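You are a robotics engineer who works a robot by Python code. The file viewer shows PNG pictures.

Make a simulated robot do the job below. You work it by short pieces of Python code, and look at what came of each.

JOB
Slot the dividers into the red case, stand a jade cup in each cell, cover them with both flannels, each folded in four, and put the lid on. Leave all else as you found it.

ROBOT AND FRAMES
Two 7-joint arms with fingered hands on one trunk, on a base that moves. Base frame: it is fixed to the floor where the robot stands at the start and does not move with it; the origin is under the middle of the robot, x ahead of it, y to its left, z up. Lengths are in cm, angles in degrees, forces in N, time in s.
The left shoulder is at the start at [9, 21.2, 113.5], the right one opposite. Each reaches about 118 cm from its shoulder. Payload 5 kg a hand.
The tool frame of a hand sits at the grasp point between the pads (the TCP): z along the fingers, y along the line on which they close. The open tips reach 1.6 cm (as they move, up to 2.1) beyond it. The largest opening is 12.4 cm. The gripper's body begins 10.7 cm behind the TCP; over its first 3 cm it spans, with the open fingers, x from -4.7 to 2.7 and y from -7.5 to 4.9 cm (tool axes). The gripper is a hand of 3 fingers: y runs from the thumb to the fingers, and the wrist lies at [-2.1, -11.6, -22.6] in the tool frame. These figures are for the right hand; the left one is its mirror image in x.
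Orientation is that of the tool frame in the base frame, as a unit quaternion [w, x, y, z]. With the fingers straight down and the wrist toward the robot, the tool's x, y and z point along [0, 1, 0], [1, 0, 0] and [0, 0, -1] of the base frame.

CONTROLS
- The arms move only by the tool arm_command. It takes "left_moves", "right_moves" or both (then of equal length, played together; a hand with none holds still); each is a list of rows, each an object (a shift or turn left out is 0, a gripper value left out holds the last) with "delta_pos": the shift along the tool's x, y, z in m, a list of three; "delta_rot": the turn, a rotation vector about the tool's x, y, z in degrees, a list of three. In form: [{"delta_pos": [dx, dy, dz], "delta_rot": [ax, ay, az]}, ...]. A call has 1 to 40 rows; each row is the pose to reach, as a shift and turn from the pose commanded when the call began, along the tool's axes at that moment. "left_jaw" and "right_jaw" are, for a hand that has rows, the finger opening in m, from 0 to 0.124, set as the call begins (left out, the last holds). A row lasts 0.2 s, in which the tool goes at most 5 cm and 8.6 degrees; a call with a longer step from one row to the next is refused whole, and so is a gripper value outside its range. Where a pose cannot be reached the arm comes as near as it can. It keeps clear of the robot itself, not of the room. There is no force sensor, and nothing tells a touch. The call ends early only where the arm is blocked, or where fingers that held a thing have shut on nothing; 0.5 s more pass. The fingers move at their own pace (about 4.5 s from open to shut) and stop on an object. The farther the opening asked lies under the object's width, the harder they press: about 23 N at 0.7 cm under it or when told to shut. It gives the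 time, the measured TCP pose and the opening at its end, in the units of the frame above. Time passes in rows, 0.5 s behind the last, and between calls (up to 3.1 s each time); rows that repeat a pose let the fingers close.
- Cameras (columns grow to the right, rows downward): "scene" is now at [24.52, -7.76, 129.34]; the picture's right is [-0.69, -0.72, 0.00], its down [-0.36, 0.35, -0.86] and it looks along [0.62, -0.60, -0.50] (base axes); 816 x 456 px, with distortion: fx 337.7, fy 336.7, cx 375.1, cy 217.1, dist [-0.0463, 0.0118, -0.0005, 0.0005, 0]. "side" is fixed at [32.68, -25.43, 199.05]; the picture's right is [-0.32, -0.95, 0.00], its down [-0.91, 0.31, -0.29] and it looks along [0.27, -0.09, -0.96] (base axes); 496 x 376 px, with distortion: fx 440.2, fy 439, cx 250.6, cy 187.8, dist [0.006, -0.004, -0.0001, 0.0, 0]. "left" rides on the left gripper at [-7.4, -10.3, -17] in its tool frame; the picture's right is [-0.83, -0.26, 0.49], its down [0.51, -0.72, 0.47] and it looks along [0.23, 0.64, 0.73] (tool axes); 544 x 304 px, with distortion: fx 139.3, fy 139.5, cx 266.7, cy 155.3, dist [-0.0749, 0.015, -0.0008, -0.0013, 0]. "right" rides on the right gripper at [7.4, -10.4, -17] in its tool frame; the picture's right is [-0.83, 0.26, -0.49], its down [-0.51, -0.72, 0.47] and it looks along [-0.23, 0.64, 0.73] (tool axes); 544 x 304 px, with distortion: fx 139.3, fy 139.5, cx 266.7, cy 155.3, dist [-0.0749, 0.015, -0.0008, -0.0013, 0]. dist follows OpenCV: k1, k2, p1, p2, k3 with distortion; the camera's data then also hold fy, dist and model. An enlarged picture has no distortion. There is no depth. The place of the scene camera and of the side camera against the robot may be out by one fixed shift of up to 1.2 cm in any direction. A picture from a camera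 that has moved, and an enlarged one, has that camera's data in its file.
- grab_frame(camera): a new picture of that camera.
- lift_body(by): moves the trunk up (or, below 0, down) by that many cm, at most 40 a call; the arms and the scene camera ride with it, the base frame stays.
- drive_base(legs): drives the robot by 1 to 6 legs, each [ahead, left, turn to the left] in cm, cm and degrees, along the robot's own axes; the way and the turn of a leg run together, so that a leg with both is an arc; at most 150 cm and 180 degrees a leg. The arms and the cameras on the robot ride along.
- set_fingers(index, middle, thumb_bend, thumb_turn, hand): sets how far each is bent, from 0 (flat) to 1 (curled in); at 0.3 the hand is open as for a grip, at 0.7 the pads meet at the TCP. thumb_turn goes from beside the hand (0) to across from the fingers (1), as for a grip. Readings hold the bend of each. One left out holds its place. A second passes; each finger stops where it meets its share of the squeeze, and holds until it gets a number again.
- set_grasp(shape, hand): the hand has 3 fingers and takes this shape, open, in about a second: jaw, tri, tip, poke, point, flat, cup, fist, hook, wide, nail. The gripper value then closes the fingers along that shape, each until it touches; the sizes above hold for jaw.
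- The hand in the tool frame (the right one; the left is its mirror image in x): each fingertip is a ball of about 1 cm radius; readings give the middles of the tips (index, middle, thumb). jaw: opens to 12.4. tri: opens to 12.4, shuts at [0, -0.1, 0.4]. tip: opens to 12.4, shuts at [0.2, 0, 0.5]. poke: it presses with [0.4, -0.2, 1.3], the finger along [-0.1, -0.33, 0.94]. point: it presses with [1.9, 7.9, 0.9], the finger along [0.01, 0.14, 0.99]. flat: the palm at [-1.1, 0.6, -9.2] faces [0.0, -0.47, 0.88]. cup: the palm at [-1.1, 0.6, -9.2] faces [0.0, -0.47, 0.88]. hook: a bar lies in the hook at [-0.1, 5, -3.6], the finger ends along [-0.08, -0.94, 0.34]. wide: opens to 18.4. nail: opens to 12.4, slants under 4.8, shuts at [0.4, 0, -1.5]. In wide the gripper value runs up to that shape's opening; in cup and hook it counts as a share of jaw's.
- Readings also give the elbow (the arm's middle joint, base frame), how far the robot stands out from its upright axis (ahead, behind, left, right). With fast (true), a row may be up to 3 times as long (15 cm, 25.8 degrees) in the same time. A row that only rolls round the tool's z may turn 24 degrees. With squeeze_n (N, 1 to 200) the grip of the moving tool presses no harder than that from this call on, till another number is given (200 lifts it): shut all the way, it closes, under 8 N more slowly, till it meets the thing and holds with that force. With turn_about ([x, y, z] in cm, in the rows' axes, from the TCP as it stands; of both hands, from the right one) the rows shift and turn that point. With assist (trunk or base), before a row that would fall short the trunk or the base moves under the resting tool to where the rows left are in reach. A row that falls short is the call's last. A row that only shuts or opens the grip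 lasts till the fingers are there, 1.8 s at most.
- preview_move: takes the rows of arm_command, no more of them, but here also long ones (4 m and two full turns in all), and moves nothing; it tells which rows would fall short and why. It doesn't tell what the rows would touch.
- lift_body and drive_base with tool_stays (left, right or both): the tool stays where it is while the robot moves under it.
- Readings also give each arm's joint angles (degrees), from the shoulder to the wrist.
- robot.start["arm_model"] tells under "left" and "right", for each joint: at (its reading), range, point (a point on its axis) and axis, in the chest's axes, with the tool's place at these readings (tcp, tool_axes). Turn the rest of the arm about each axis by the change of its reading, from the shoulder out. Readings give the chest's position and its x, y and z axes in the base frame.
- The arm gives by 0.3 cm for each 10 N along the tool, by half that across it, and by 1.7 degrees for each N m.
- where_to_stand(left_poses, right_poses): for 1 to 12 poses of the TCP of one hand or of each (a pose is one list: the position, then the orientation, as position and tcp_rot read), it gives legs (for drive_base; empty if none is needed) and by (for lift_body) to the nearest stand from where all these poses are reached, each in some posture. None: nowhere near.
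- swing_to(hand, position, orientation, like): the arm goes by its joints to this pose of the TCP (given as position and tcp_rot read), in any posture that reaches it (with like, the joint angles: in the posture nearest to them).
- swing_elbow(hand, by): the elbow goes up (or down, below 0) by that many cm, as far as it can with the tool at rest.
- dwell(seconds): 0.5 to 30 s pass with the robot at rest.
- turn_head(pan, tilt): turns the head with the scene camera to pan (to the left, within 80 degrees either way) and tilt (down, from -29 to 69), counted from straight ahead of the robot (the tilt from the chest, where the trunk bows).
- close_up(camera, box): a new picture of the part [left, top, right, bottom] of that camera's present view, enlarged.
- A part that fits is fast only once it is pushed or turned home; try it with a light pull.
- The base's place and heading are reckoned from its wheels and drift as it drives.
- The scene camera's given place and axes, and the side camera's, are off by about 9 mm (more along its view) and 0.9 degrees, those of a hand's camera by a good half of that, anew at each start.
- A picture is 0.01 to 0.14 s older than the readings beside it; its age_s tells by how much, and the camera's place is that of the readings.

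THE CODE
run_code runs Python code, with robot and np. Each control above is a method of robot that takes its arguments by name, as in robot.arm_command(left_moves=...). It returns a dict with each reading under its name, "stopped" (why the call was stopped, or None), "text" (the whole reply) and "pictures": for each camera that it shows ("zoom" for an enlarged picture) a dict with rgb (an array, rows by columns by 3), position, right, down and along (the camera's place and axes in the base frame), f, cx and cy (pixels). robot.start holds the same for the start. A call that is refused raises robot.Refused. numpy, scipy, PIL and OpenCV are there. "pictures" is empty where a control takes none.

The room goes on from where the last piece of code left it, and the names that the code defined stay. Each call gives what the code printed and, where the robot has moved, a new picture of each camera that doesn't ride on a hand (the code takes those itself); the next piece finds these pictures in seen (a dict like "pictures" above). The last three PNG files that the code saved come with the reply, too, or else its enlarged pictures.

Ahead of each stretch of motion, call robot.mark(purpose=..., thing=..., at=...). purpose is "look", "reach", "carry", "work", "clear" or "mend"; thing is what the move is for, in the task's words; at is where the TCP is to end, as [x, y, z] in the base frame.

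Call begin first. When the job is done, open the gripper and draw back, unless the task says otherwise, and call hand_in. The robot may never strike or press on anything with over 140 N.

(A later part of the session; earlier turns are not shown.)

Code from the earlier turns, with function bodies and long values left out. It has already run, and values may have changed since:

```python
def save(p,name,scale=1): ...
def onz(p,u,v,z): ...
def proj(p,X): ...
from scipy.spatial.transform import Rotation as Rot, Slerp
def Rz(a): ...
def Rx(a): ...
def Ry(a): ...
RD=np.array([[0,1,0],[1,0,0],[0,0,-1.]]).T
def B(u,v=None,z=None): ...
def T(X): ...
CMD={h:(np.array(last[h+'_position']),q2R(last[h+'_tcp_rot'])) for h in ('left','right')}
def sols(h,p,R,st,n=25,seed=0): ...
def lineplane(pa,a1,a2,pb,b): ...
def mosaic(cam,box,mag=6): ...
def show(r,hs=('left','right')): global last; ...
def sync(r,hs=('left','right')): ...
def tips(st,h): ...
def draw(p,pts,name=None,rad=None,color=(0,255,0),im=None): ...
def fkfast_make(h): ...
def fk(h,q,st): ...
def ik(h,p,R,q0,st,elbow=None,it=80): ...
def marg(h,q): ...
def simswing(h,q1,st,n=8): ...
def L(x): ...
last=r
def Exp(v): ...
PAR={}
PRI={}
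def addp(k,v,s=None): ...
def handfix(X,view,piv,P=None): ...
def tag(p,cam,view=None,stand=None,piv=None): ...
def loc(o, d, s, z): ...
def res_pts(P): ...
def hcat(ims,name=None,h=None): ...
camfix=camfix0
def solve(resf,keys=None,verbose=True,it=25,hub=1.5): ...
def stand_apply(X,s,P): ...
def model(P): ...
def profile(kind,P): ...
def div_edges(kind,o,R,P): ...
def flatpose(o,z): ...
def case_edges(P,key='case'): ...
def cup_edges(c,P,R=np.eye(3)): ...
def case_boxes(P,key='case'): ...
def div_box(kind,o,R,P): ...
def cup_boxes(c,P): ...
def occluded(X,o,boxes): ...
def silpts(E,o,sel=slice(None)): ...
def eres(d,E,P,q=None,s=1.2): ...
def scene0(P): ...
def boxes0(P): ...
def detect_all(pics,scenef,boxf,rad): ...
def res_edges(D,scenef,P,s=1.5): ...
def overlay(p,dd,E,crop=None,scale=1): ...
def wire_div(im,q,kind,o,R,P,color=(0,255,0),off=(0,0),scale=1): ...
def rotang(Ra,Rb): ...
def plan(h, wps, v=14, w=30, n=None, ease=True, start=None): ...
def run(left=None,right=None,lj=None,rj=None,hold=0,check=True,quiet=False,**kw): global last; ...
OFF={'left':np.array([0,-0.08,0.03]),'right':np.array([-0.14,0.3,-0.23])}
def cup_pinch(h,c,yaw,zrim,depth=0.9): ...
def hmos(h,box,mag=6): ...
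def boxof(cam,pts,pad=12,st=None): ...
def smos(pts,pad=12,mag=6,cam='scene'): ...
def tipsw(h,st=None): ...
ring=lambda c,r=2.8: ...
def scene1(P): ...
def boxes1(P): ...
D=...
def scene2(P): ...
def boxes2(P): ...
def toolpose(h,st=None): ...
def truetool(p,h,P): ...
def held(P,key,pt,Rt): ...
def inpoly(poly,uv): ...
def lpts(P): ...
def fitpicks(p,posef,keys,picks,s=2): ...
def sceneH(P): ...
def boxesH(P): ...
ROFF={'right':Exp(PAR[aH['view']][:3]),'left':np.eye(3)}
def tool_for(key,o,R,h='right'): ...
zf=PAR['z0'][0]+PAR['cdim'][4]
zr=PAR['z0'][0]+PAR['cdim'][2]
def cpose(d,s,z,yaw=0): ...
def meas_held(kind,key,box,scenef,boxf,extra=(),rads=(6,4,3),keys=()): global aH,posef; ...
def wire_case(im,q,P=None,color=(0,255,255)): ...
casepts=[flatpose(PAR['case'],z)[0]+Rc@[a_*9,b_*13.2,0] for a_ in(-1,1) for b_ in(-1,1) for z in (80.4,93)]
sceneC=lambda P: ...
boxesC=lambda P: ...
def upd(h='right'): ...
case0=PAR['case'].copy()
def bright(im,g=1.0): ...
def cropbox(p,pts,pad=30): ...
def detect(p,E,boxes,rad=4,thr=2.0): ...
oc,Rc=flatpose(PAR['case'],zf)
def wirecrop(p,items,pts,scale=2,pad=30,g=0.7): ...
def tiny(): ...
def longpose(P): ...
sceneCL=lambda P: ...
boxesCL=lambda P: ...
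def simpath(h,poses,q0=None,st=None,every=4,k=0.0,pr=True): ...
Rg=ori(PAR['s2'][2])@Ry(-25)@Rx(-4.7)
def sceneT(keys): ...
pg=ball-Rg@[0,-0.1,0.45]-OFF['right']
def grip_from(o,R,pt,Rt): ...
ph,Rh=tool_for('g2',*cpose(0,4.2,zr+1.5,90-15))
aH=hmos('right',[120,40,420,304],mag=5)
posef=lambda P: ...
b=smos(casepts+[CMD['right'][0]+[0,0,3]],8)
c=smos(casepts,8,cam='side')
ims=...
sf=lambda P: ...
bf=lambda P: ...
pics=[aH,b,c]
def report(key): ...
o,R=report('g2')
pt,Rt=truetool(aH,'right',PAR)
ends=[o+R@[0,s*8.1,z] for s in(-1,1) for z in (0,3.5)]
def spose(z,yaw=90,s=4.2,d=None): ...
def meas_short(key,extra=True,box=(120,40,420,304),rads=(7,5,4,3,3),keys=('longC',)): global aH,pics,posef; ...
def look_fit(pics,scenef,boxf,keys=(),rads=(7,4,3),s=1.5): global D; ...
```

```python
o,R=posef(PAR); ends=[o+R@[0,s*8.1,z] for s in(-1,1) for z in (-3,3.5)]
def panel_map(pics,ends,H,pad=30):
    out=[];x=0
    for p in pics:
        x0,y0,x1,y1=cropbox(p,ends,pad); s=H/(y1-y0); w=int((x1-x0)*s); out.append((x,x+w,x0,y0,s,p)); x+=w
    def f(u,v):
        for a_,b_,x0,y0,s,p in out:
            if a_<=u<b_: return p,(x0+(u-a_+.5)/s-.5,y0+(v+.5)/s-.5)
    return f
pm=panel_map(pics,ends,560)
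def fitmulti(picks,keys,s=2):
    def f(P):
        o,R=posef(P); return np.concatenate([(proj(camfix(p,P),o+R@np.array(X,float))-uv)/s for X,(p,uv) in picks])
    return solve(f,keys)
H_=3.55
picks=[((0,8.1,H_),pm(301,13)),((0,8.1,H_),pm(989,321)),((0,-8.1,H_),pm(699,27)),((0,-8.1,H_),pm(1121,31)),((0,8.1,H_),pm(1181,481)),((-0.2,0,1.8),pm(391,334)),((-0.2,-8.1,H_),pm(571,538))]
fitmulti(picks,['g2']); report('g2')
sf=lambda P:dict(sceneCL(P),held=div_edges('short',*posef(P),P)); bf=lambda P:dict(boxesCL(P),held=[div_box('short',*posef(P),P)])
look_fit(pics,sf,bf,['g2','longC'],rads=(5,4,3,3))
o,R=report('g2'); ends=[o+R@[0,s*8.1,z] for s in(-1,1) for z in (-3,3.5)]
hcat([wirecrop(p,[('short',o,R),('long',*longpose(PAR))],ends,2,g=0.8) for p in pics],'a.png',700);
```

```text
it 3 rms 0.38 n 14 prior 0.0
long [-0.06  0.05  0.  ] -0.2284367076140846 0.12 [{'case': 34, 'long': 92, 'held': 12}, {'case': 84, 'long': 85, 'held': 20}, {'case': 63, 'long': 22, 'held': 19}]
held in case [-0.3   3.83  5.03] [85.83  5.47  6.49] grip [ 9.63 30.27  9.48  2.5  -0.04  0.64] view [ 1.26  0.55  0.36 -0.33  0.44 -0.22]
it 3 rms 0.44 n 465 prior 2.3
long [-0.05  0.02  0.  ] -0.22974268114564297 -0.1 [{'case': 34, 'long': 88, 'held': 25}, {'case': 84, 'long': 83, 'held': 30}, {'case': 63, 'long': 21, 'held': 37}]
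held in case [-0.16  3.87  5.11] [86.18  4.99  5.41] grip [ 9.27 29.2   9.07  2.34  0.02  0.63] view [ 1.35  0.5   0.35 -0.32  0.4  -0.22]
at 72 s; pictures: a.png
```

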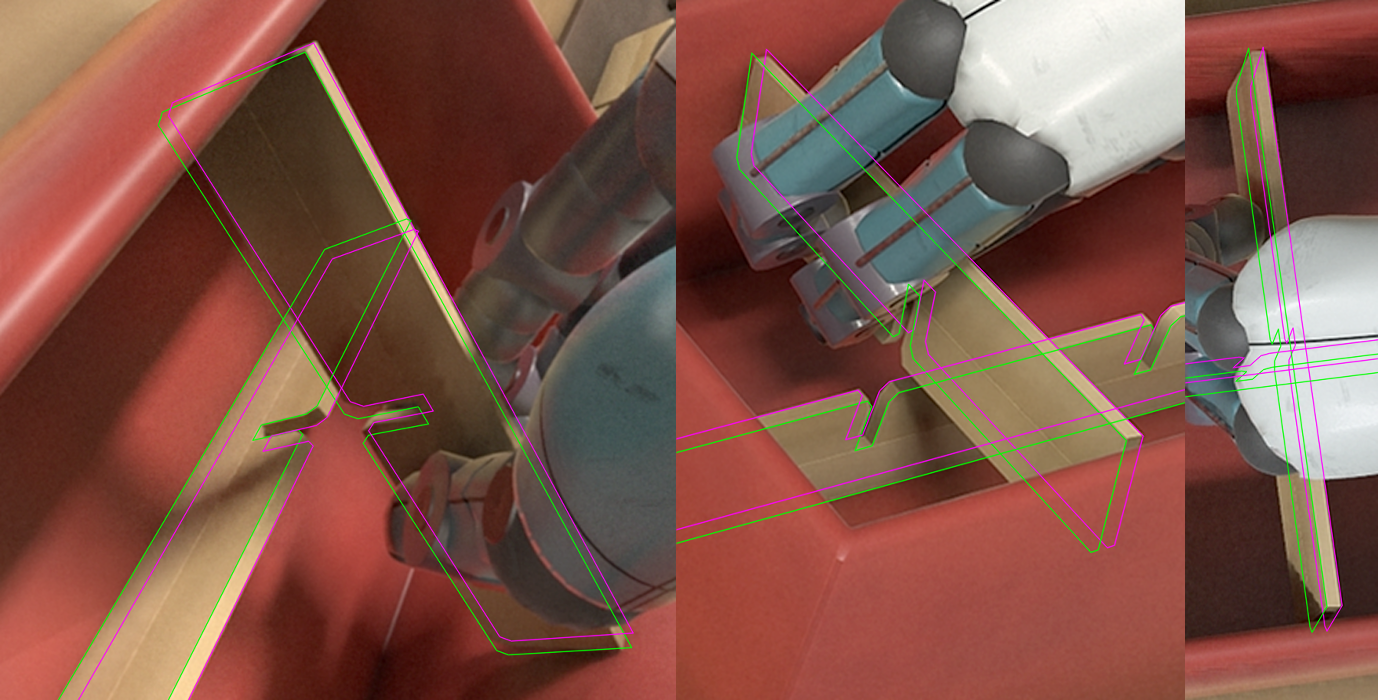

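```python
pm2=panel_map(pics,ends,700)
picks2=picks+[((0.2,-8.1,0.25),pm2(1229,93)),((0.2,7.9,0),pm2(1291,566)),((0.2,0.45,0),pm2(903,364)),((-0.2,-0.45,0),pm2(367,437))]
fitmulti(picks2,['g2']); report('g2')
look_fit(pics,sf,bf,['g2','longC'],rads=(5,4,3,3))
o,R=report('g2'); ends=[o+R@[0,s*8.1,z] for s in(-1,1) for z in (-3,3.5)]
hcat([wirecrop(p,[('short',o,R),('long',*longpose(PAR))],ends,2,g=0.8) for p in pics],'a.png',700);
```

```text
it 6 rms 1.06 n 22 prior 0.0
long [-0.05  0.02  0.  ] -0.22974268114564297 -0.1 [{'case': 34, 'long': 88, 'held': 25}, {'case': 84, 'long': 83, 'held': 30}, {'case': 63, 'long': 21, 'held': 37}]
held in case [-0.21  4.17  4.99] [85.02 -0.5   6.27] grip [ 3.92 29.54 11.13  2.41  0.32  0.74] view [ 1.35  0.5   0.35 -0.32  0.4  -0.22]
it 3 rms 0.31 n 491 prior 2.5
long [-0.06  0.04  0.  ] -0.20328526560783378 -0.0 [{'case': 34, 'long': 90, 'held': 39}, {'case': 84, 'long': 83, 'held': 40}, {'case': 63, 'long': 22, 'held': 36}]
held in case [-0.23  4.21  5.02] [85.15 -0.92  6.33] grip [ 3.39 29.55 11.08  2.41  0.33  0.71] view [ 1.27  0.53  0.34 -0.33  0.43 -0.22]
at 72 s; pictures: a.png
```

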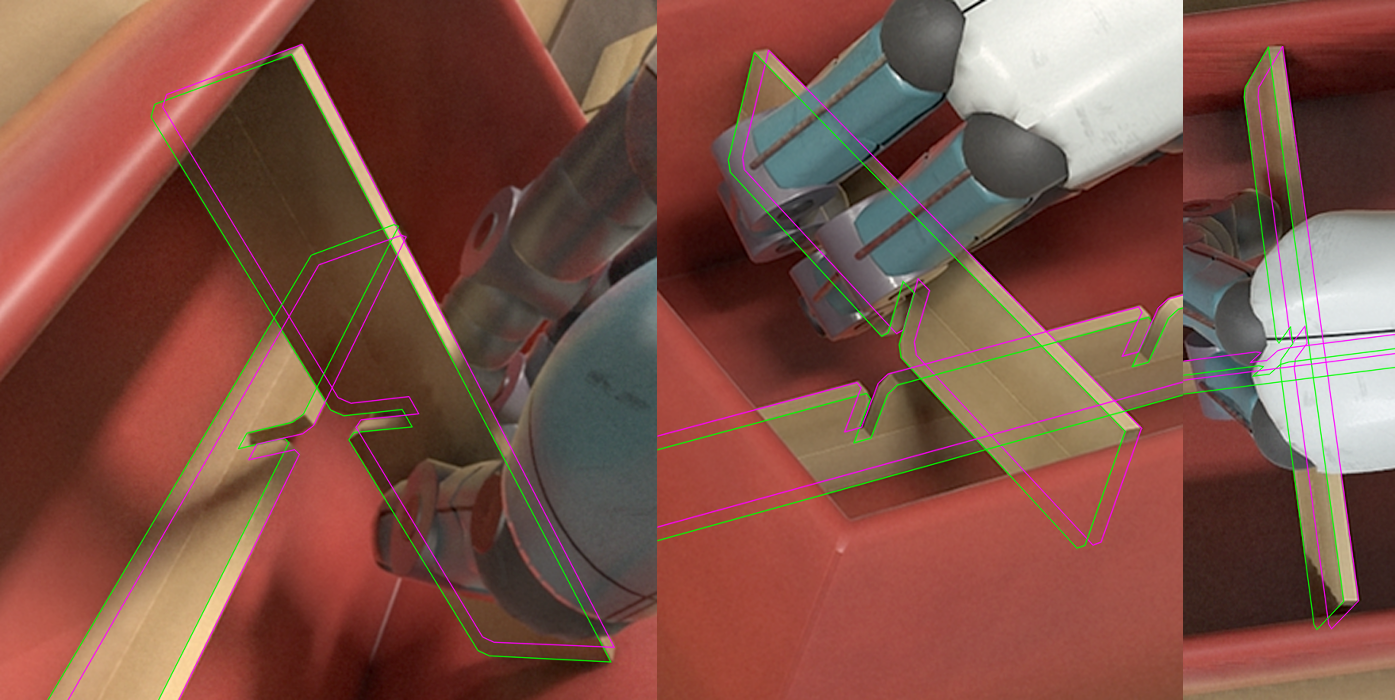

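```python
def finger_gap(key):
    d=PAR[key]; Rp=Exp(d[:3])@RD.T; f=lambda x:Rp.T@(np.array(x)-d[3:])
    tp=last['right_fingertips']; ch=[[tp[0],(0.9,2.4,-0.75),(0.95,3.5,-3.7)],[tp[1],(-1.6,2.2,-0.75),(-1.7,3.4,-3.9)],[tp[2],(0,-1.9,-1.8),(0,-3.5,-5.6)]]
    best=9
    for c,rad in zip(ch,(1.0,1.0,1.25)):
        X=np.concatenate([np.linspace(f(c[0]),f(c[1]),20),np.linspace(f(c[1]),f(c[2]),20)])
        dx=np.maximum(np.abs(X[:,1])-0.2,0); m_=dx<rad
        if m_.any(): best=min(best,(X[m_,2]-np.sqrt(rad**2-dx[m_]**2)).min())
        print(f(c[0]))
    return best
print('insertable',finger_gap('g2'))
upd()
robot.mark(purpose='mend',thing='short divider',at=L(tool_for('g2',*spose(zf+4.0,90))[0]))
r=run(right=plan('right',[tool_for('g2',*spose(zf+5.0,86))+(2,),tool_for('g2',*spose(zf+4.2,89.5))+(2,)],w=9),hold=1)
meas_short('g2')
```

```text
[ 1.04 -0.99  1.02]
[ 1.09 -3.12  2.18]
[-1.09 -2.27  1.51]
insertable 0.4063663851401451
t 73.7 None
right T [ 58.28 -46.02  87.5 ] err [-0.05 -0.    0.12] 0.2 open 0.12 q [  75   29  -36   56   90  -90 -126] elb [ 10. -44. 106.]
  tips [[0.89, 1.17, 0.41], [-1.51, 0.76, 0.41], [0.03, -1.03, 0.37]] [0.69, 0.7, 0.7, 1.0]
it 3 rms 0.41 n 454 prior 1.5
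long [-0.06  0.05  0.  ] -0.24084845025072404 -0.01 [{'case': 36, 'long': 92, 'held': 17}, {'case': 84, 'long': 84, 'held': 25}, {'case': 62, 'long': 20, 'held': 34}]
held in case [-0.32  4.11  4.19] [87.84  1.66 -0.85] grip [ 5.63 28.66 12.25  2.74  0.3   0.6 ] view [ 1.26  0.6   0.41 -0.32  0.44 -0.18]
at 74 s; pictures: scene, side, a.png
```

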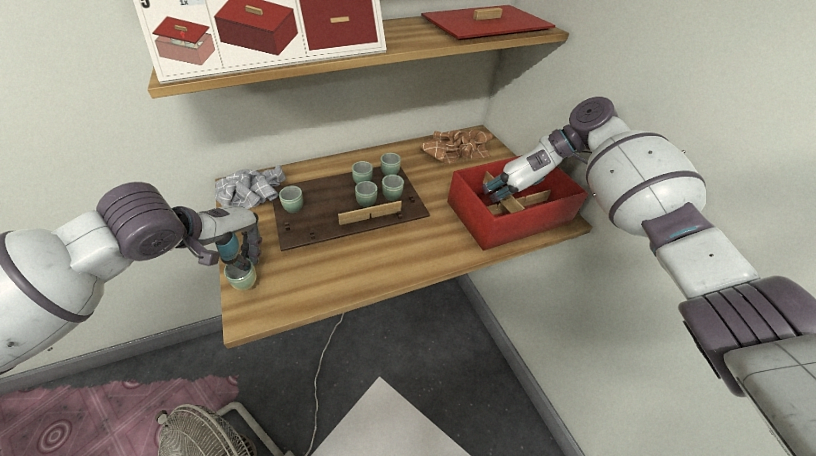

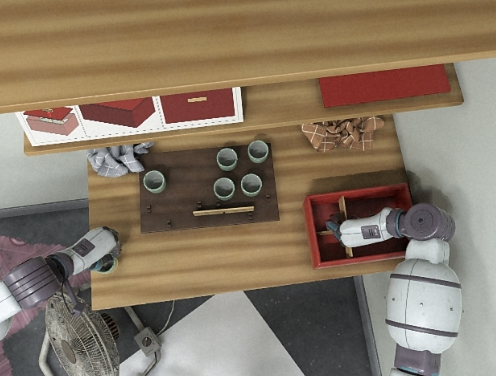

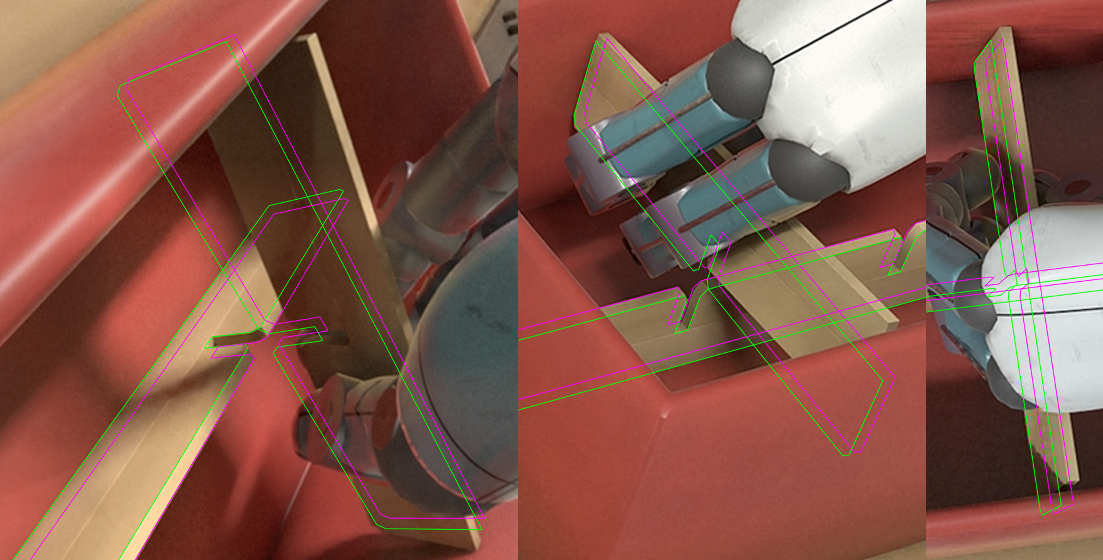

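```python
pt,Rt=truetool(aH,'right',PAR); PAR['g2']=grip_from(o,R,pt,Rt)   # o,R: pose before this move
sf=lambda P:dict(sceneCL(P),held=div_edges('short',*posef(P),P)); bf=lambda P:dict(boxesCL(P),held=[div_box('short',*posef(P),P)])
look_fit(pics,sf,bf,['g2','longC','case'],rads=(7,5,4,3,3)); print(PAR['case']-case0)
o,R=report('g2'); ends=[o+R@[0,s*8.1,z] for s in(-1,1) for z in (-3,3.5)]
print(finger_gap('g2'))
hcat([wirecrop(p,[('short',o,R),('long',*longpose(PAR))],ends,2,g=0.8) for p in pics],'a.png',700);
```

```text
it 3 rms 0.3 n 482 prior 1.4
[-0.02  0.01  0.05]
long [-0.05  0.03  0.  ] -0.2986014273787879 -0.03 [{'case': 36, 'long': 95, 'held': 30}, {'case': 84, 'long': 82, 'held': 30}, {'case': 62, 'long': 20, 'held': 43}]
held in case [-0.2   4.31  5.01] [85.43 -4.21  6.33] grip [-0.43 34.98 16.21  2.21  0.51 -0.03] view [ 1.27  0.58  0.44 -0.34  0.43 -0.19]
[ 1.02 -1.11  0.32]
[ 1.26 -3.1   1.71]
[-0.87 -2.34  1.04]
-0.21187128222914486
at 74 s; pictures: a.png
```

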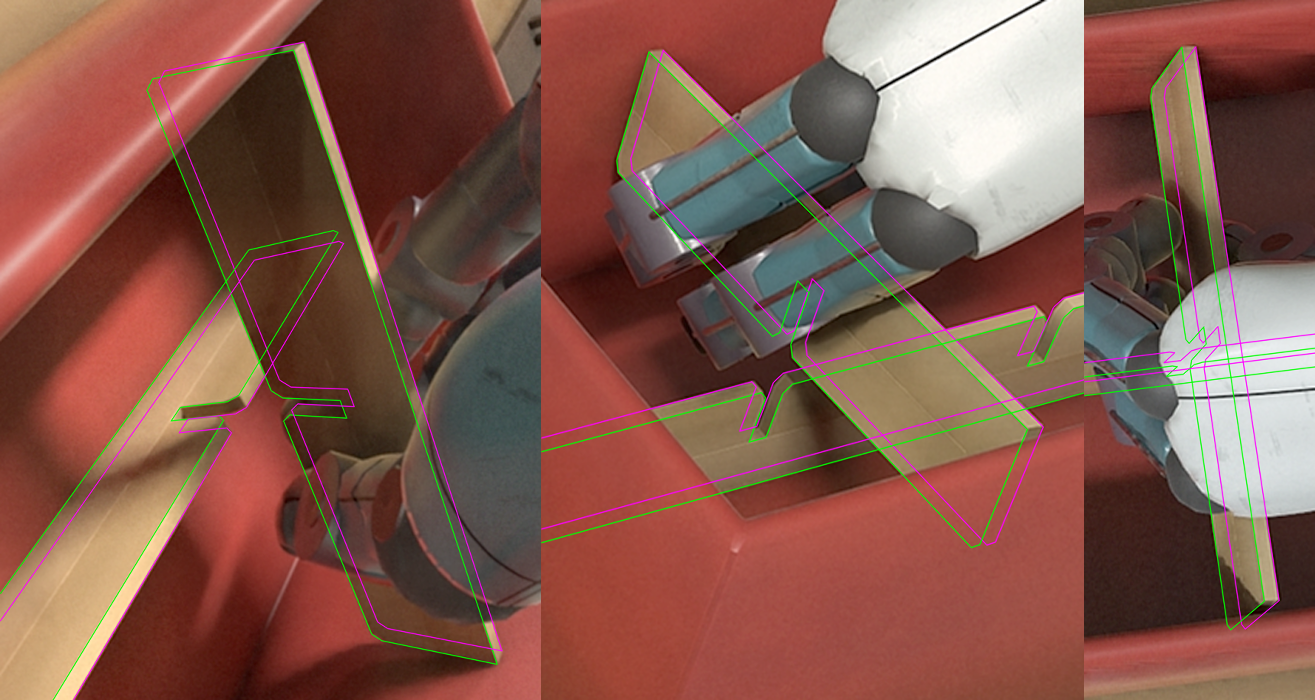

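```python
PAR['case']=case0.copy()
upd()
addp('g2n',np.zeros(6),None)
# nominal grip: ball centre 4.0 toward near end, 1.35 under top; lean 5 deg
Rv=Rc@Rz(85.4)@Rx(6.33)
gp=o+R@[0,4.0,3.55-1.35]
Rt_n=Rv@RD@Ry(-5)@Rx(-4.5); pt_n=gp-Rt_n@[0,-0.05,0.45]
pn,Rn=pt_n-OFF['right'],ROFF['right'].T@Rt_n
p0,R0=CMD['right']
Rm=Slerp([0,1],Rot.from_matrix([R0,Rn]))(0.35).as_matrix()
pl=plan('right',[(p0+(pn-p0)*0.25+[0,0,1.0],Rm,4),(pn,Rn,5)],w=22)
print(T(p0),T(pn),len(pl)); sp=simpath('right',pl,every=3)
for p_,R_ in pl:
    Rt=ROFF['right']@R_; print(np.array([R.T@(p_+OFF['right']+Rt@np.array(x)-o) for x in [(0.8,2.25,.46),(-1.5,2.25,.46),(0,-2.35,.45),(0,-3,-1.8)]])[:,0],end=' ')
```

```text
[ 58.33 -46.01  87.38] [ 52.6  -45.77  89.4 ] 11
   2 [ 58. -46.  88.] [  77   29  -37   55   90  -92 -119] m 23 e 0.0 elb [ 10. -44. 107.] wr [ 52. -59. 110.]
   5 [ 56. -46.  89.] [  79   29  -39   53   89  -96 -108] m 19 e 0.0 elb [ 11. -44. 109.] wr [ 53. -59. 111.]
   8 [ 53. -46.  89.] [  81   28  -41   52   89 -101  -97] m 14 e 0.0 elb [ 12. -44. 109.] wr [ 54. -59. 111.]
   10 [ 53. -46.  89.] [  81   28  -41   51   89 -102  -95] m 13 e 0.0 elb [ 12. -44. 109.] wr [ 54. -59. 111.]
[ 2.1   2.7  -2.12 -2.91] [ 2.14  2.7  -2.12 -2.89] [ 2.2   2.69 -2.12 -2.87] [ 2.24  2.67 -2.13 -2.85] [ 2.27  2.62 -2.16 -2.86] [ 2.29  2.56 -2.18 -2.87] [ 2.3   2.5  -2.21 -2.89] [ 2.31  2.43 -2.25 -2.91] [ 2.31  2.36 -2.27 -2.94] [ 2.3   2.31 -2.29 -2.96] [ 2.3   2.3  -2.3  -2.96]
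at 74 s; pictures: none, as the robot has not moved
```

```python
robot.mark(purpose='mend',thing='short divider',at=L(pn))
r=run(right=[CMD['right']],rj=2.6,check=False)
addp('s2W',np.r_[Rot.from_matrix(R).as_rotvec(degrees=True),o],None)
def free(P,key): return P[key][3:],Exp(P[key][:3])
def meas_free(key,rads=(7,5,4,3),keys=('longC',),extra=None):
    global aH,posef,pics
    aH=hmos('right',[120,40,420,304],mag=5); posef=lambda P:free(P,key)
    PAR[aH['view']][:3]=Rot.from_matrix(ROFF['right']).as_rotvec(degrees=True); PRI[aH['view']]=(PAR[aH['view']].copy(),np.array([.4,.4,.4,.2,.2,.2]))
    pics=[aH,smos(casepts,5),smos(casepts,5,cam='side')]
    sf=lambda P:dict(sceneCL(P),held=div_edges('short',*posef(P),P)); bf=lambda P:dict(boxesCL(P),held=[div_box('short',*posef(P),P)])
    look_fit(pics,sf,bf,[key]+list(keys),rads=rads)
    o,R=report(key); ends=[o+R@[0,s*8.1,z] for s in(-1,1) for z in (-3,3.5)]
    hcat([wirecrop(p,[('short',o,R),('long',*longpose(PAR))],ends,2,g=0.8) for p in pics],'a.png',560)
    return o,R
o,R=meas_free('s2W')
```

```text
t 75.1 None
right T [ 58.34 -45.94  87.28] err [ 0.01  0.08 -0.1 ] 0.2 open 2.81 q [  75   29  -36   56   90  -90 -126] elb [ 10. -44. 106.]
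  tips [[0.93, 2.34, 0.5], [-1.54, 2.35, 0.49], [-0.04, -2.44, 0.3]] [0.61, 0.62, 0.61, 1.0]
it 3 rms 0.35 n 463 prior 1.9
long [-0.05 -0.02  0.  ] -0.2191187117327081 0.1 [{'case': 37, 'long': 94, 'held': 17}, {'case': 85, 'long': 84, 'held': 32}, {'case': 62, 'long': 11, 'held': 41}]
held in case [-0.21  4.19  4.99] [85.17 -0.73  6.28] grip [  5.87   3.38  73.16  45.15 -56.29  86.24] view [ 1.24  0.63  0.45 -0.35  0.38 -0.23]
at 75 s; pictures: scene, side, a.png
```

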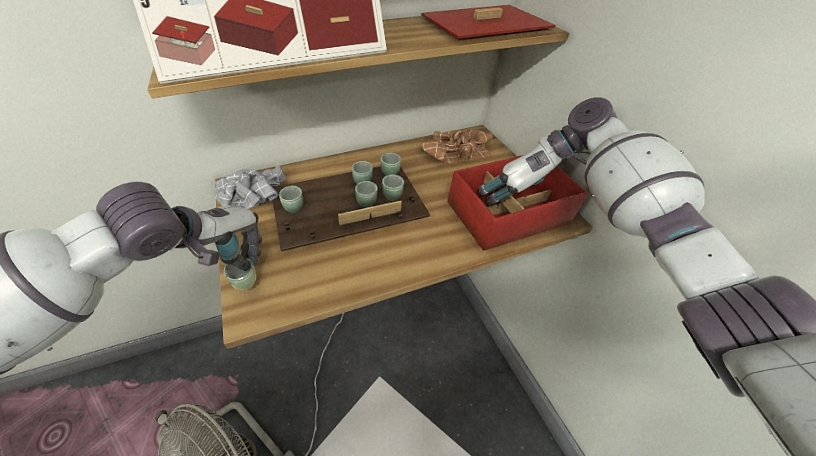

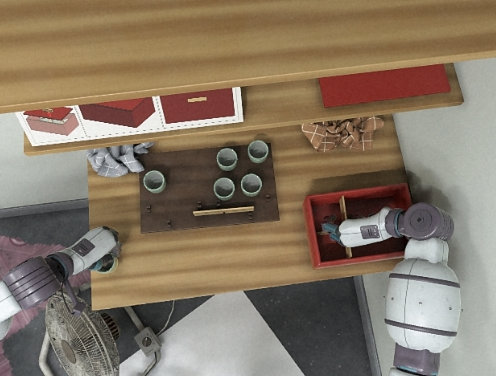

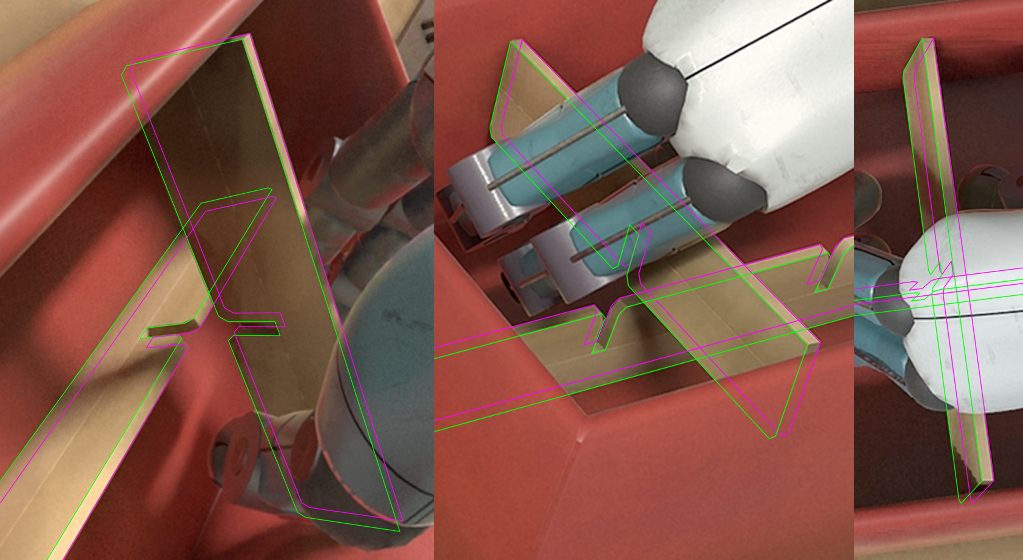

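```python
upd()
Rv=Rc@Rz(85.2)@Rx(6.3)
gp=o+R@[0,4.0,3.55-1.35]
Rt_n=Rv@RD@Rz(-1.5)@Ry(-5)@Rx(-4.5); pt_n=gp-Rt_n@[0,-0.05,0.45]
pn,Rn=pt_n-OFF['right'],ROFF['right'].T@Rt_n
p0,R0=CMD['right']
Rm=Slerp([0,1],Rot.from_matrix([R0,Rn]))(0.35).as_matrix()
r=run(right=plan('right',[(p0+(pn-p0)*0.25+[0,0,1.0],Rm,4),(pn,Rn,5)],w=22),quiet=True)
o,R=meas_free('s2W'); upd()
pt,Rt=truetool(aH,'right',PAR); print('tcp in divider',R.T@(pt-o),grip_from(o,R,pt,Rt))
```

```text
it 3 rms 0.32 n 279 prior 0.9
long [-0.04 -0.03  0.  ] -0.14402455969422187 -0.06 [{'case': 0, 'long': 4, 'held': 0}, {'case': 85, 'long': 60, 'held': 23}, {'case': 59, 'long': 11, 'held': 37}]
held in case [-0.23  4.22  5.04] [85.15 -0.88  6.29] grip [  5.97   3.26  73.15  45.14 -56.25  86.29] view [ 1.48  0.76  0.42 -0.4   0.48 -0.37]
tcp in divider [0.01 4.13 2.46] [ 3.92  4.92  1.66 -3.9  -0.31  2.79]
at 78 s; pictures: scene, side, a.png
```

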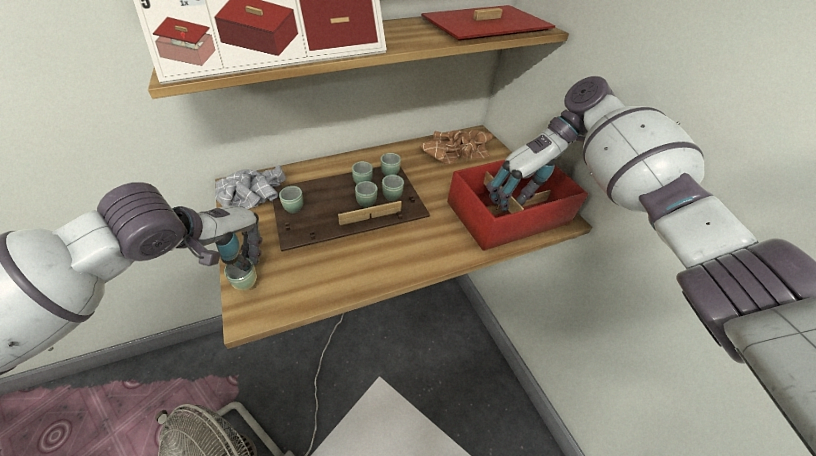

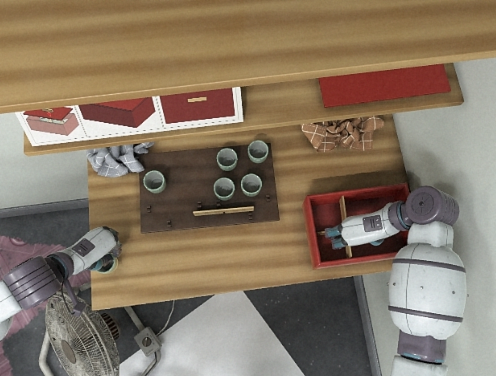

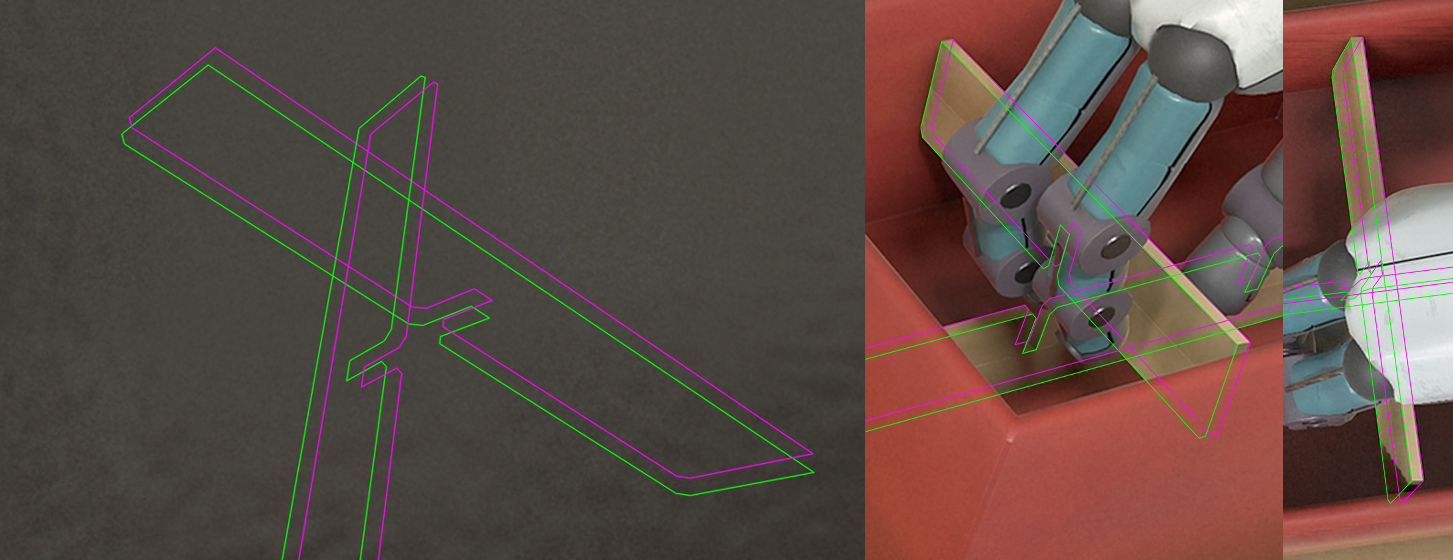

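```python
sdf=camfix(tag(dict(seen['side']),'side')); print('arm edge',T(onz(sdf,459,208,112)),T(onz(sdf,466,295,109)))
OFF['right']=np.array([-0.36,0.44,-0.28])
r=run(right=[CMD['right']],rj=0,check=False,squeeze_n=20)
def meas2(key,rads=(7,5,4,3),keys=('longC',),more=()):
    global posef,pics
    posef=lambda P:free(P,key)
    pics=[smos(casepts,5),smos(casepts,5,cam='side')]+list(more)
    sf=lambda P:dict(sceneCL(P),held=div_edges('short',*posef(P),P)); bf=lambda P:dict(boxesCL(P),held=[div_box('short',*posef(P),P)])
    SD=look_fit(pics,sf,bf,[key]+list(keys),rads=rads)
    o,R=posef(PAR); ol,Rl=longpose(PAR); oc,Rc=flatpose(PAR['case'],zf)
    print('long',Rc.T@(ol-oc),(PAR['longC'][2]-PAR['case'][2]).round(2),PAR['longC'][3].round(2),[{k:len(d['I']) for k,d in dd.items()} for p,dd in D])
    print('short in case',Rc.T@(o-oc),Rot.from_matrix(Rc.T@R).as_euler('ZYX',degrees=True),'sd',SD[key])
    ends=[o+R@[0,s*8.1,z] for s in(-1,1) for z in (-2,3.5)]
    hcat([wirecrop(p,[('short',o,R),('long',*longpose(PAR))],ends,2,g=0.8) for p in pics],'a.png',560)
    return o,R
o,R=meas2('s2W')
```

```text
arm edge [ 53.07 -63.62 112.  ] [ 35.88 -61.9  109.  ]
t 79.7 None
right T [ 52.51 -45.67  89.51] err [-0.05  0.09 -0.14] 0.2 open 0.36 q [  81   28  -41   51   90 -102  -96] elb [ 12. -44. 110.]
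  tips [[0.77, 0.82, 0.42], [-1.67, 0.87, 0.41], [-0.04, -1.01, 0.22]] [0.7, 0.7, 0.69, 1.0]
it 3 rms 0.26 n 295 prior 0.8
long [-0.04  0.01  0.  ] -0.16 -0.03 [{'case': 83, 'long': 68, 'held': 32}, {'case': 56, 'long': 15, 'held': 41}]
short in case [-0.23  4.26  5.03] [85.16 -2.24  6.33] sd [0.3  0.35 0.12 0.03 0.03 0.04]
at 80 s; pictures: scene, side, a.png
```

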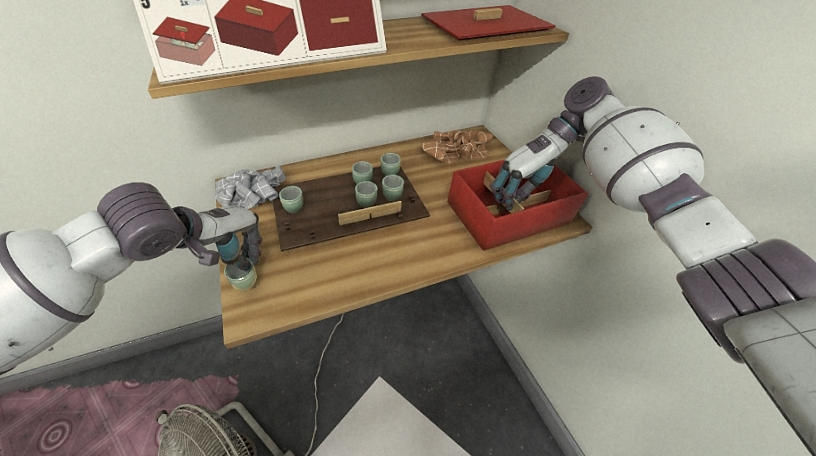

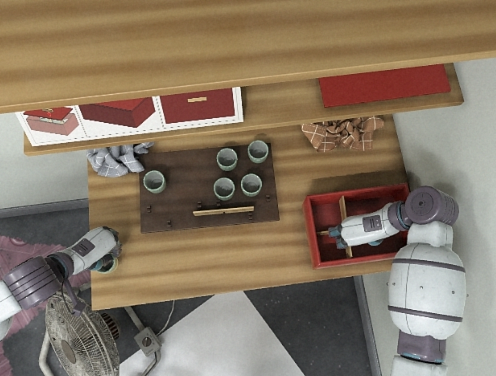

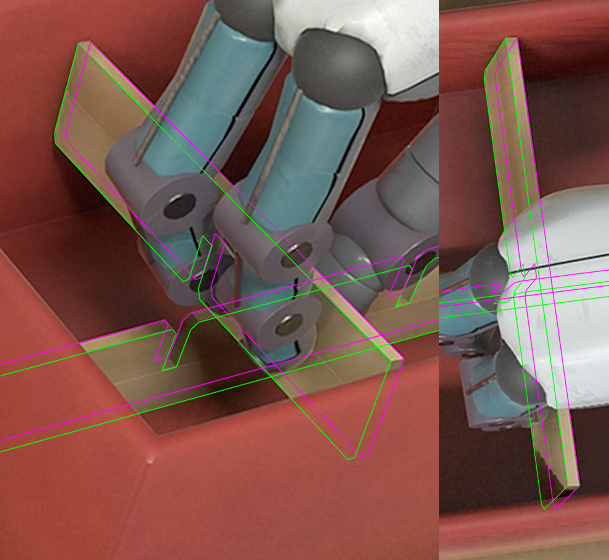

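```python
def carry(h,o,R,o1,R1):
    p,Rc_=CMD[h]; dR=R1@R.T; return o1+dR@(p+OFF[h]-o)-OFF[h],dR@Rc_
piv=o+R@[0,-8.09,3.55]; wps=[]
for f in (0.33,0.66,1.0):
    R1=R@Rx(-6.33*f); o1=piv-R1@[0,-8.09,3.55]+B(-0.08*f,0,0); wps.append(carry('right',o,R,o1,R1)+(1.5,))
r=run(right=plan('right',wps,w=7),hold=1)
PAR['s2W']=np.r_[Rot.from_matrix(R1).as_rotvec(degrees=True),o1]
o,R=meas2('s2W')
```

```text
t 81.4 None
right T [ 52.46 -45.61  88.3 ] err [-0.05  0.1  -0.01] 0.2 open 0.36 q [ 77  31 -39  57  90 -98 -98] elb [ 10. -44. 108.]
  tips [[0.77, 0.82, 0.42], [-1.67, 0.87, 0.41], [0.07, -0.82, 0.2]] [0.7, 0.7, 0.69, 1.0]
it 3 rms 0.42 n 273 prior 0.6
long [-0.01 -0.01  0.  ] -0.38 0.11 [{'case': 82, 'long': 47, 'held': 24}, {'case': 64, 'long': 18, 'held': 38}]
short in case [0.04 4.3  4.19] [83.45  0.67  4.31] sd [0.37 0.43 0.17 0.03 0.03 0.05]
at 81 s; pictures: scene, side, a.png
```

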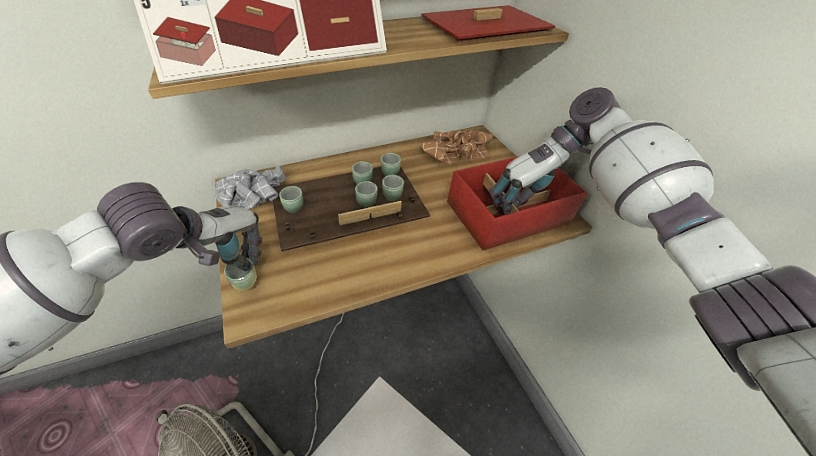

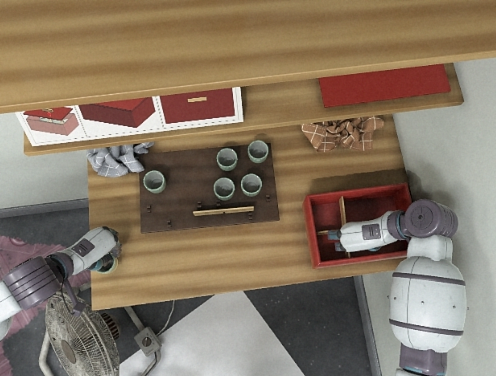

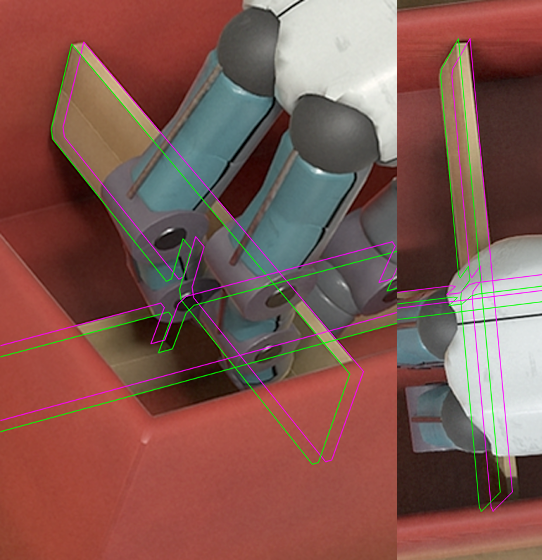

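```python
ends=[o+R@[0,s*8.1,z] for s in(-1,1) for z in (-2,3.5)]
pm=panel_map(pics,ends,560)
fitmulti([((0,8.1,H_),pm(511,478)),((0,-8.1,H_),pm(463,41)),((0,-8.1,H_),pm(78,44)),((0.2,-8.1,0.25),pm(52,128)),((0.2,-8.1,0.25),pm(440,76)),((0,8.1,H_),pm(358,369))],['s2W'])
gr=robot.grab_frame(camera='right')['pictures']['right']
sf=lambda P:dict(sceneCL(P),held=div_edges('short',*posef(P),P)); bf=lambda P:dict(boxesCL(P),held=[div_box('short',*posef(P),P)])
look_fit(pics,sf,bf,['s2W'],rads=(4,3,3)); o,R=posef(PAR)
print(Rc.T@(o-flatpose(PAR['case'],zf)[0]),Rot.from_matrix(Rc.T@R).as_euler('ZYX',degrees=True),[{k:len(d['I']) for k,d in dd.items()} for p,dd in D])
hcat([wirecrop(p,[('short',o,R)],ends,3,g=0.8) for p in pics]+[wirecrop(p,[],ends,3,g=0.8) for p in pics],'a.png',800); save(gr,'b.png')
```

```text
it 5 rms 1.12 n 12 prior 0.0
it 4 rms 0.4 n 269 prior 0.6
[0.02 4.28 4.18] [83.65  0.73  4.15] [{'case': 82, 'long': 45, 'held': 24}, {'case': 64, 'long': 18, 'held': 36}]
at 81 s; pictures: a.png, b.png
```

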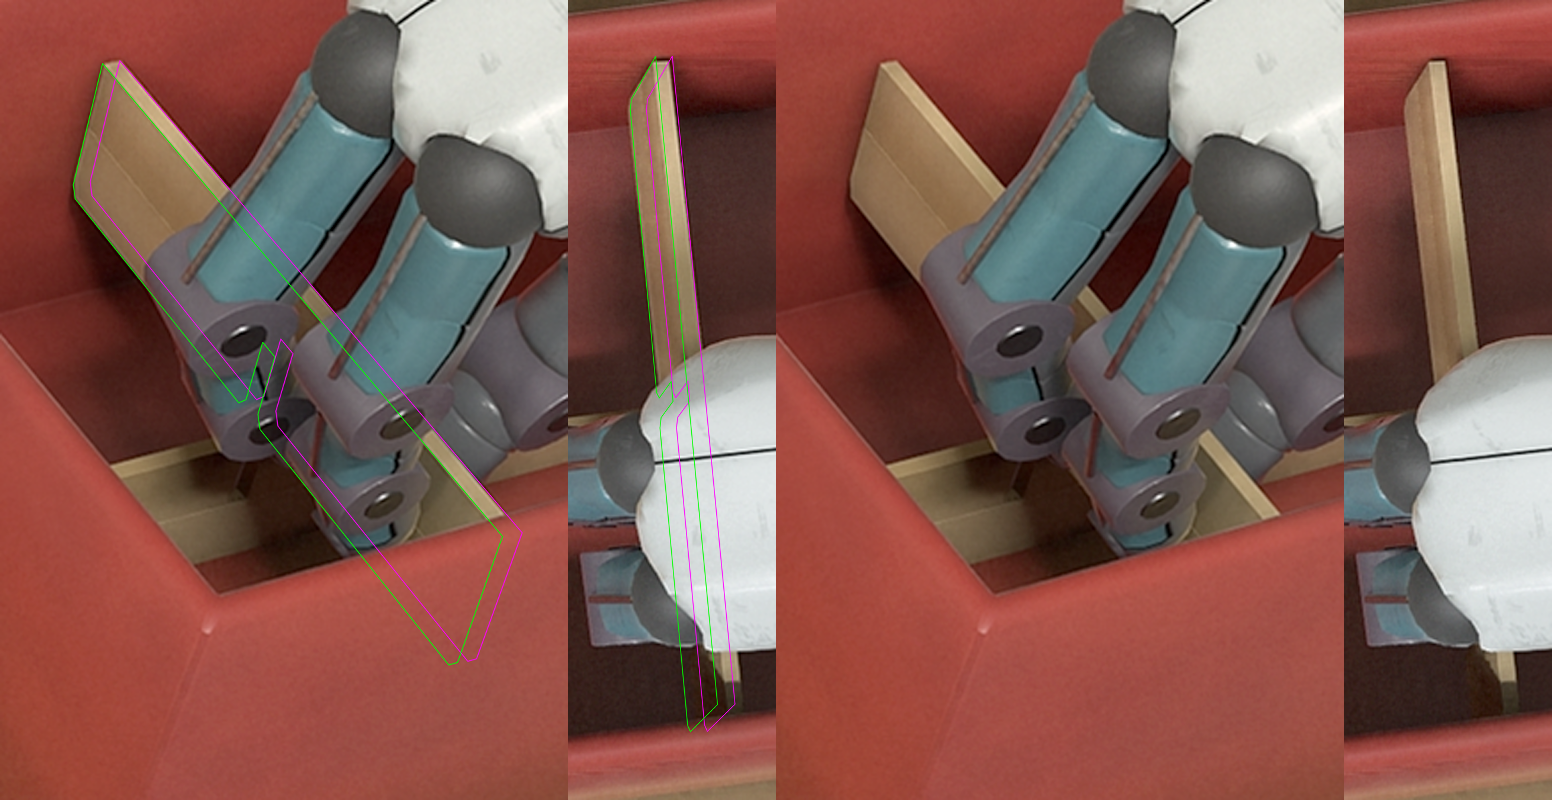

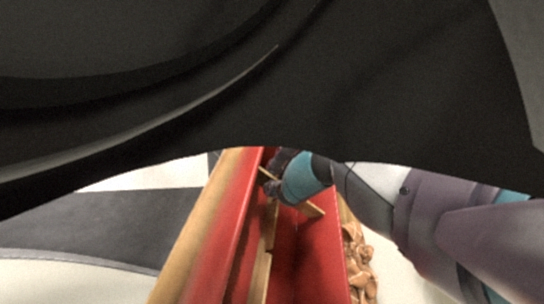

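```python
pm=panel_map(pics,ends,800)
pk=[((0,8.1,H_),pm(733,712)),((0,-8.1,H_),pm(662,61)),((0,-8.1,H_),pm(111,62)),((0.2,-8.1,0.25),pm(75,182)),((0.2,-8.1,0.25),pm(630,106))]
fitmulti(pk,['s2W'],1.0); o,R=posef(PAR); print(Rc.T@(o-flatpose(PAR['case'],zf)[0]),Rot.from_matrix(Rc.T@R).as_euler('ZYX',degrees=True))
aH=hmos('right',[215,145,385,304],mag=5); PAR[aH['view']][:3]=Rot.from_matrix(ROFF['right']).as_rotvec(degrees=True); PRI[aH['view']]=(PAR[aH['view']].copy(),np.array([.4,.4,.4,.2,.2,.2]))
look_fit([aH],sceneCL,boxesCL,rads=(9,6,4,3))
pics=pics[:2]+[aH]
for rad in (8,5,4,3):
    D=detect_all(pics,sf,bf,rad)
    SD=solve(lambda P:np.r_[res_edges(D,sf,P),np.concatenate([(proj(camfix(p,P),posef(P)[0]+posef(P)[1]@np.array(X,float))-uv)/0.7 for X,(p,uv) in pk])],['s2W',aH['view']],it=6,verbose=rad==3)
o,R=report('s2W'); print(SD['s2W'])
hcat([wirecrop(p,[('short',o,R),('long',*longpose(PAR))],ends,2,g=0.7) for p in pics],'a.png',700);
```

```text
it 3 rms 0.51 n 10 prior 0.0
[-0.19  4.29  4.39] [84.47  1.16  4.16]
it 3 rms 0.39 n 97 prior 1.7
it 3 rms 0.41 n 400 prior 1.8
long [-0.01 -0.01  0.  ] -0.38441575572093123 0.11 [{'case': 82, 'long': 45, 'held': 26}, {'case': 64, 'long': 18, 'held': 34}, {'case': 30, 'long': 67, 'held': 24}]
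held in case [-0.09  4.2   4.1 ] [84.82  1.14  2.84] grip [  1.72   2.79  72.8   45.27 -56.3   85.35] view [ 1.42  0.37  0.32 -0.36  0.29 -0.17]
[0.22 0.28 0.11 0.02 0.02 0.02]
at 81 s; pictures: a.png
```

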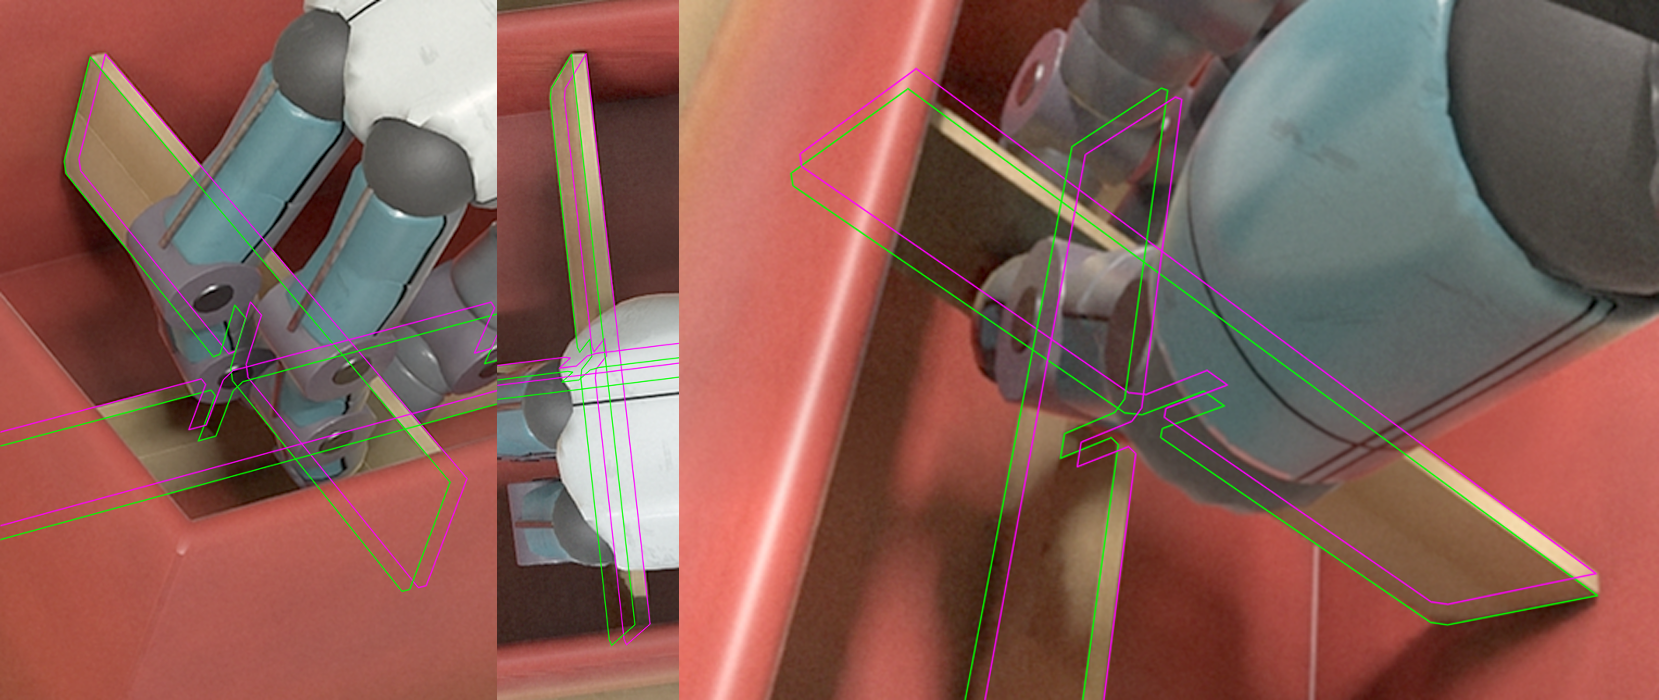

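```python
piv=o+R@[0,-8.09,3.55]; R1=R@Rx(-2.3); PAR['s2W']=np.r_[Rot.from_matrix(R1).as_rotvec(degrees=True),piv-R1@[0,-8.09,3.55]]
for rad in (7,5,4,3,3):
    D=detect_all(pics,sf,bf,rad)
    SD=solve(lambda P:res_edges(D,sf,P),['s2W',aH['view'],'longC']+[pics[0]['view']],it=6,verbose=rad==3)
o,R=report('s2W'); print(SD['s2W'])
hcat([wirecrop(p,[('short',o,R),('long',*longpose(PAR))],ends,2,g=0.7) for p in pics],'a.png',600);
```

```text
it 3 rms 0.37 n 391 prior 2.7
it 3 rms 0.38 n 391 prior 2.6
long [-0.02 -0.03  0.  ] -0.39527158607175494 -0.07 [{'case': 82, 'long': 46, 'held': 25}, {'case': 64, 'long': 18, 'held': 32}, {'case': 30, 'long': 67, 'held': 27}]
held in case [-0.03  4.19  3.89] [84.76  1.02  0.81] grip [  0.05   1.4   72.78  45.33 -56.32  85.14] view [ 1.49  0.31  0.37 -0.37  0.27 -0.19]
[0.25 0.34 0.14 0.03 0.02 0.03]
at 81 s; pictures: a.png
```

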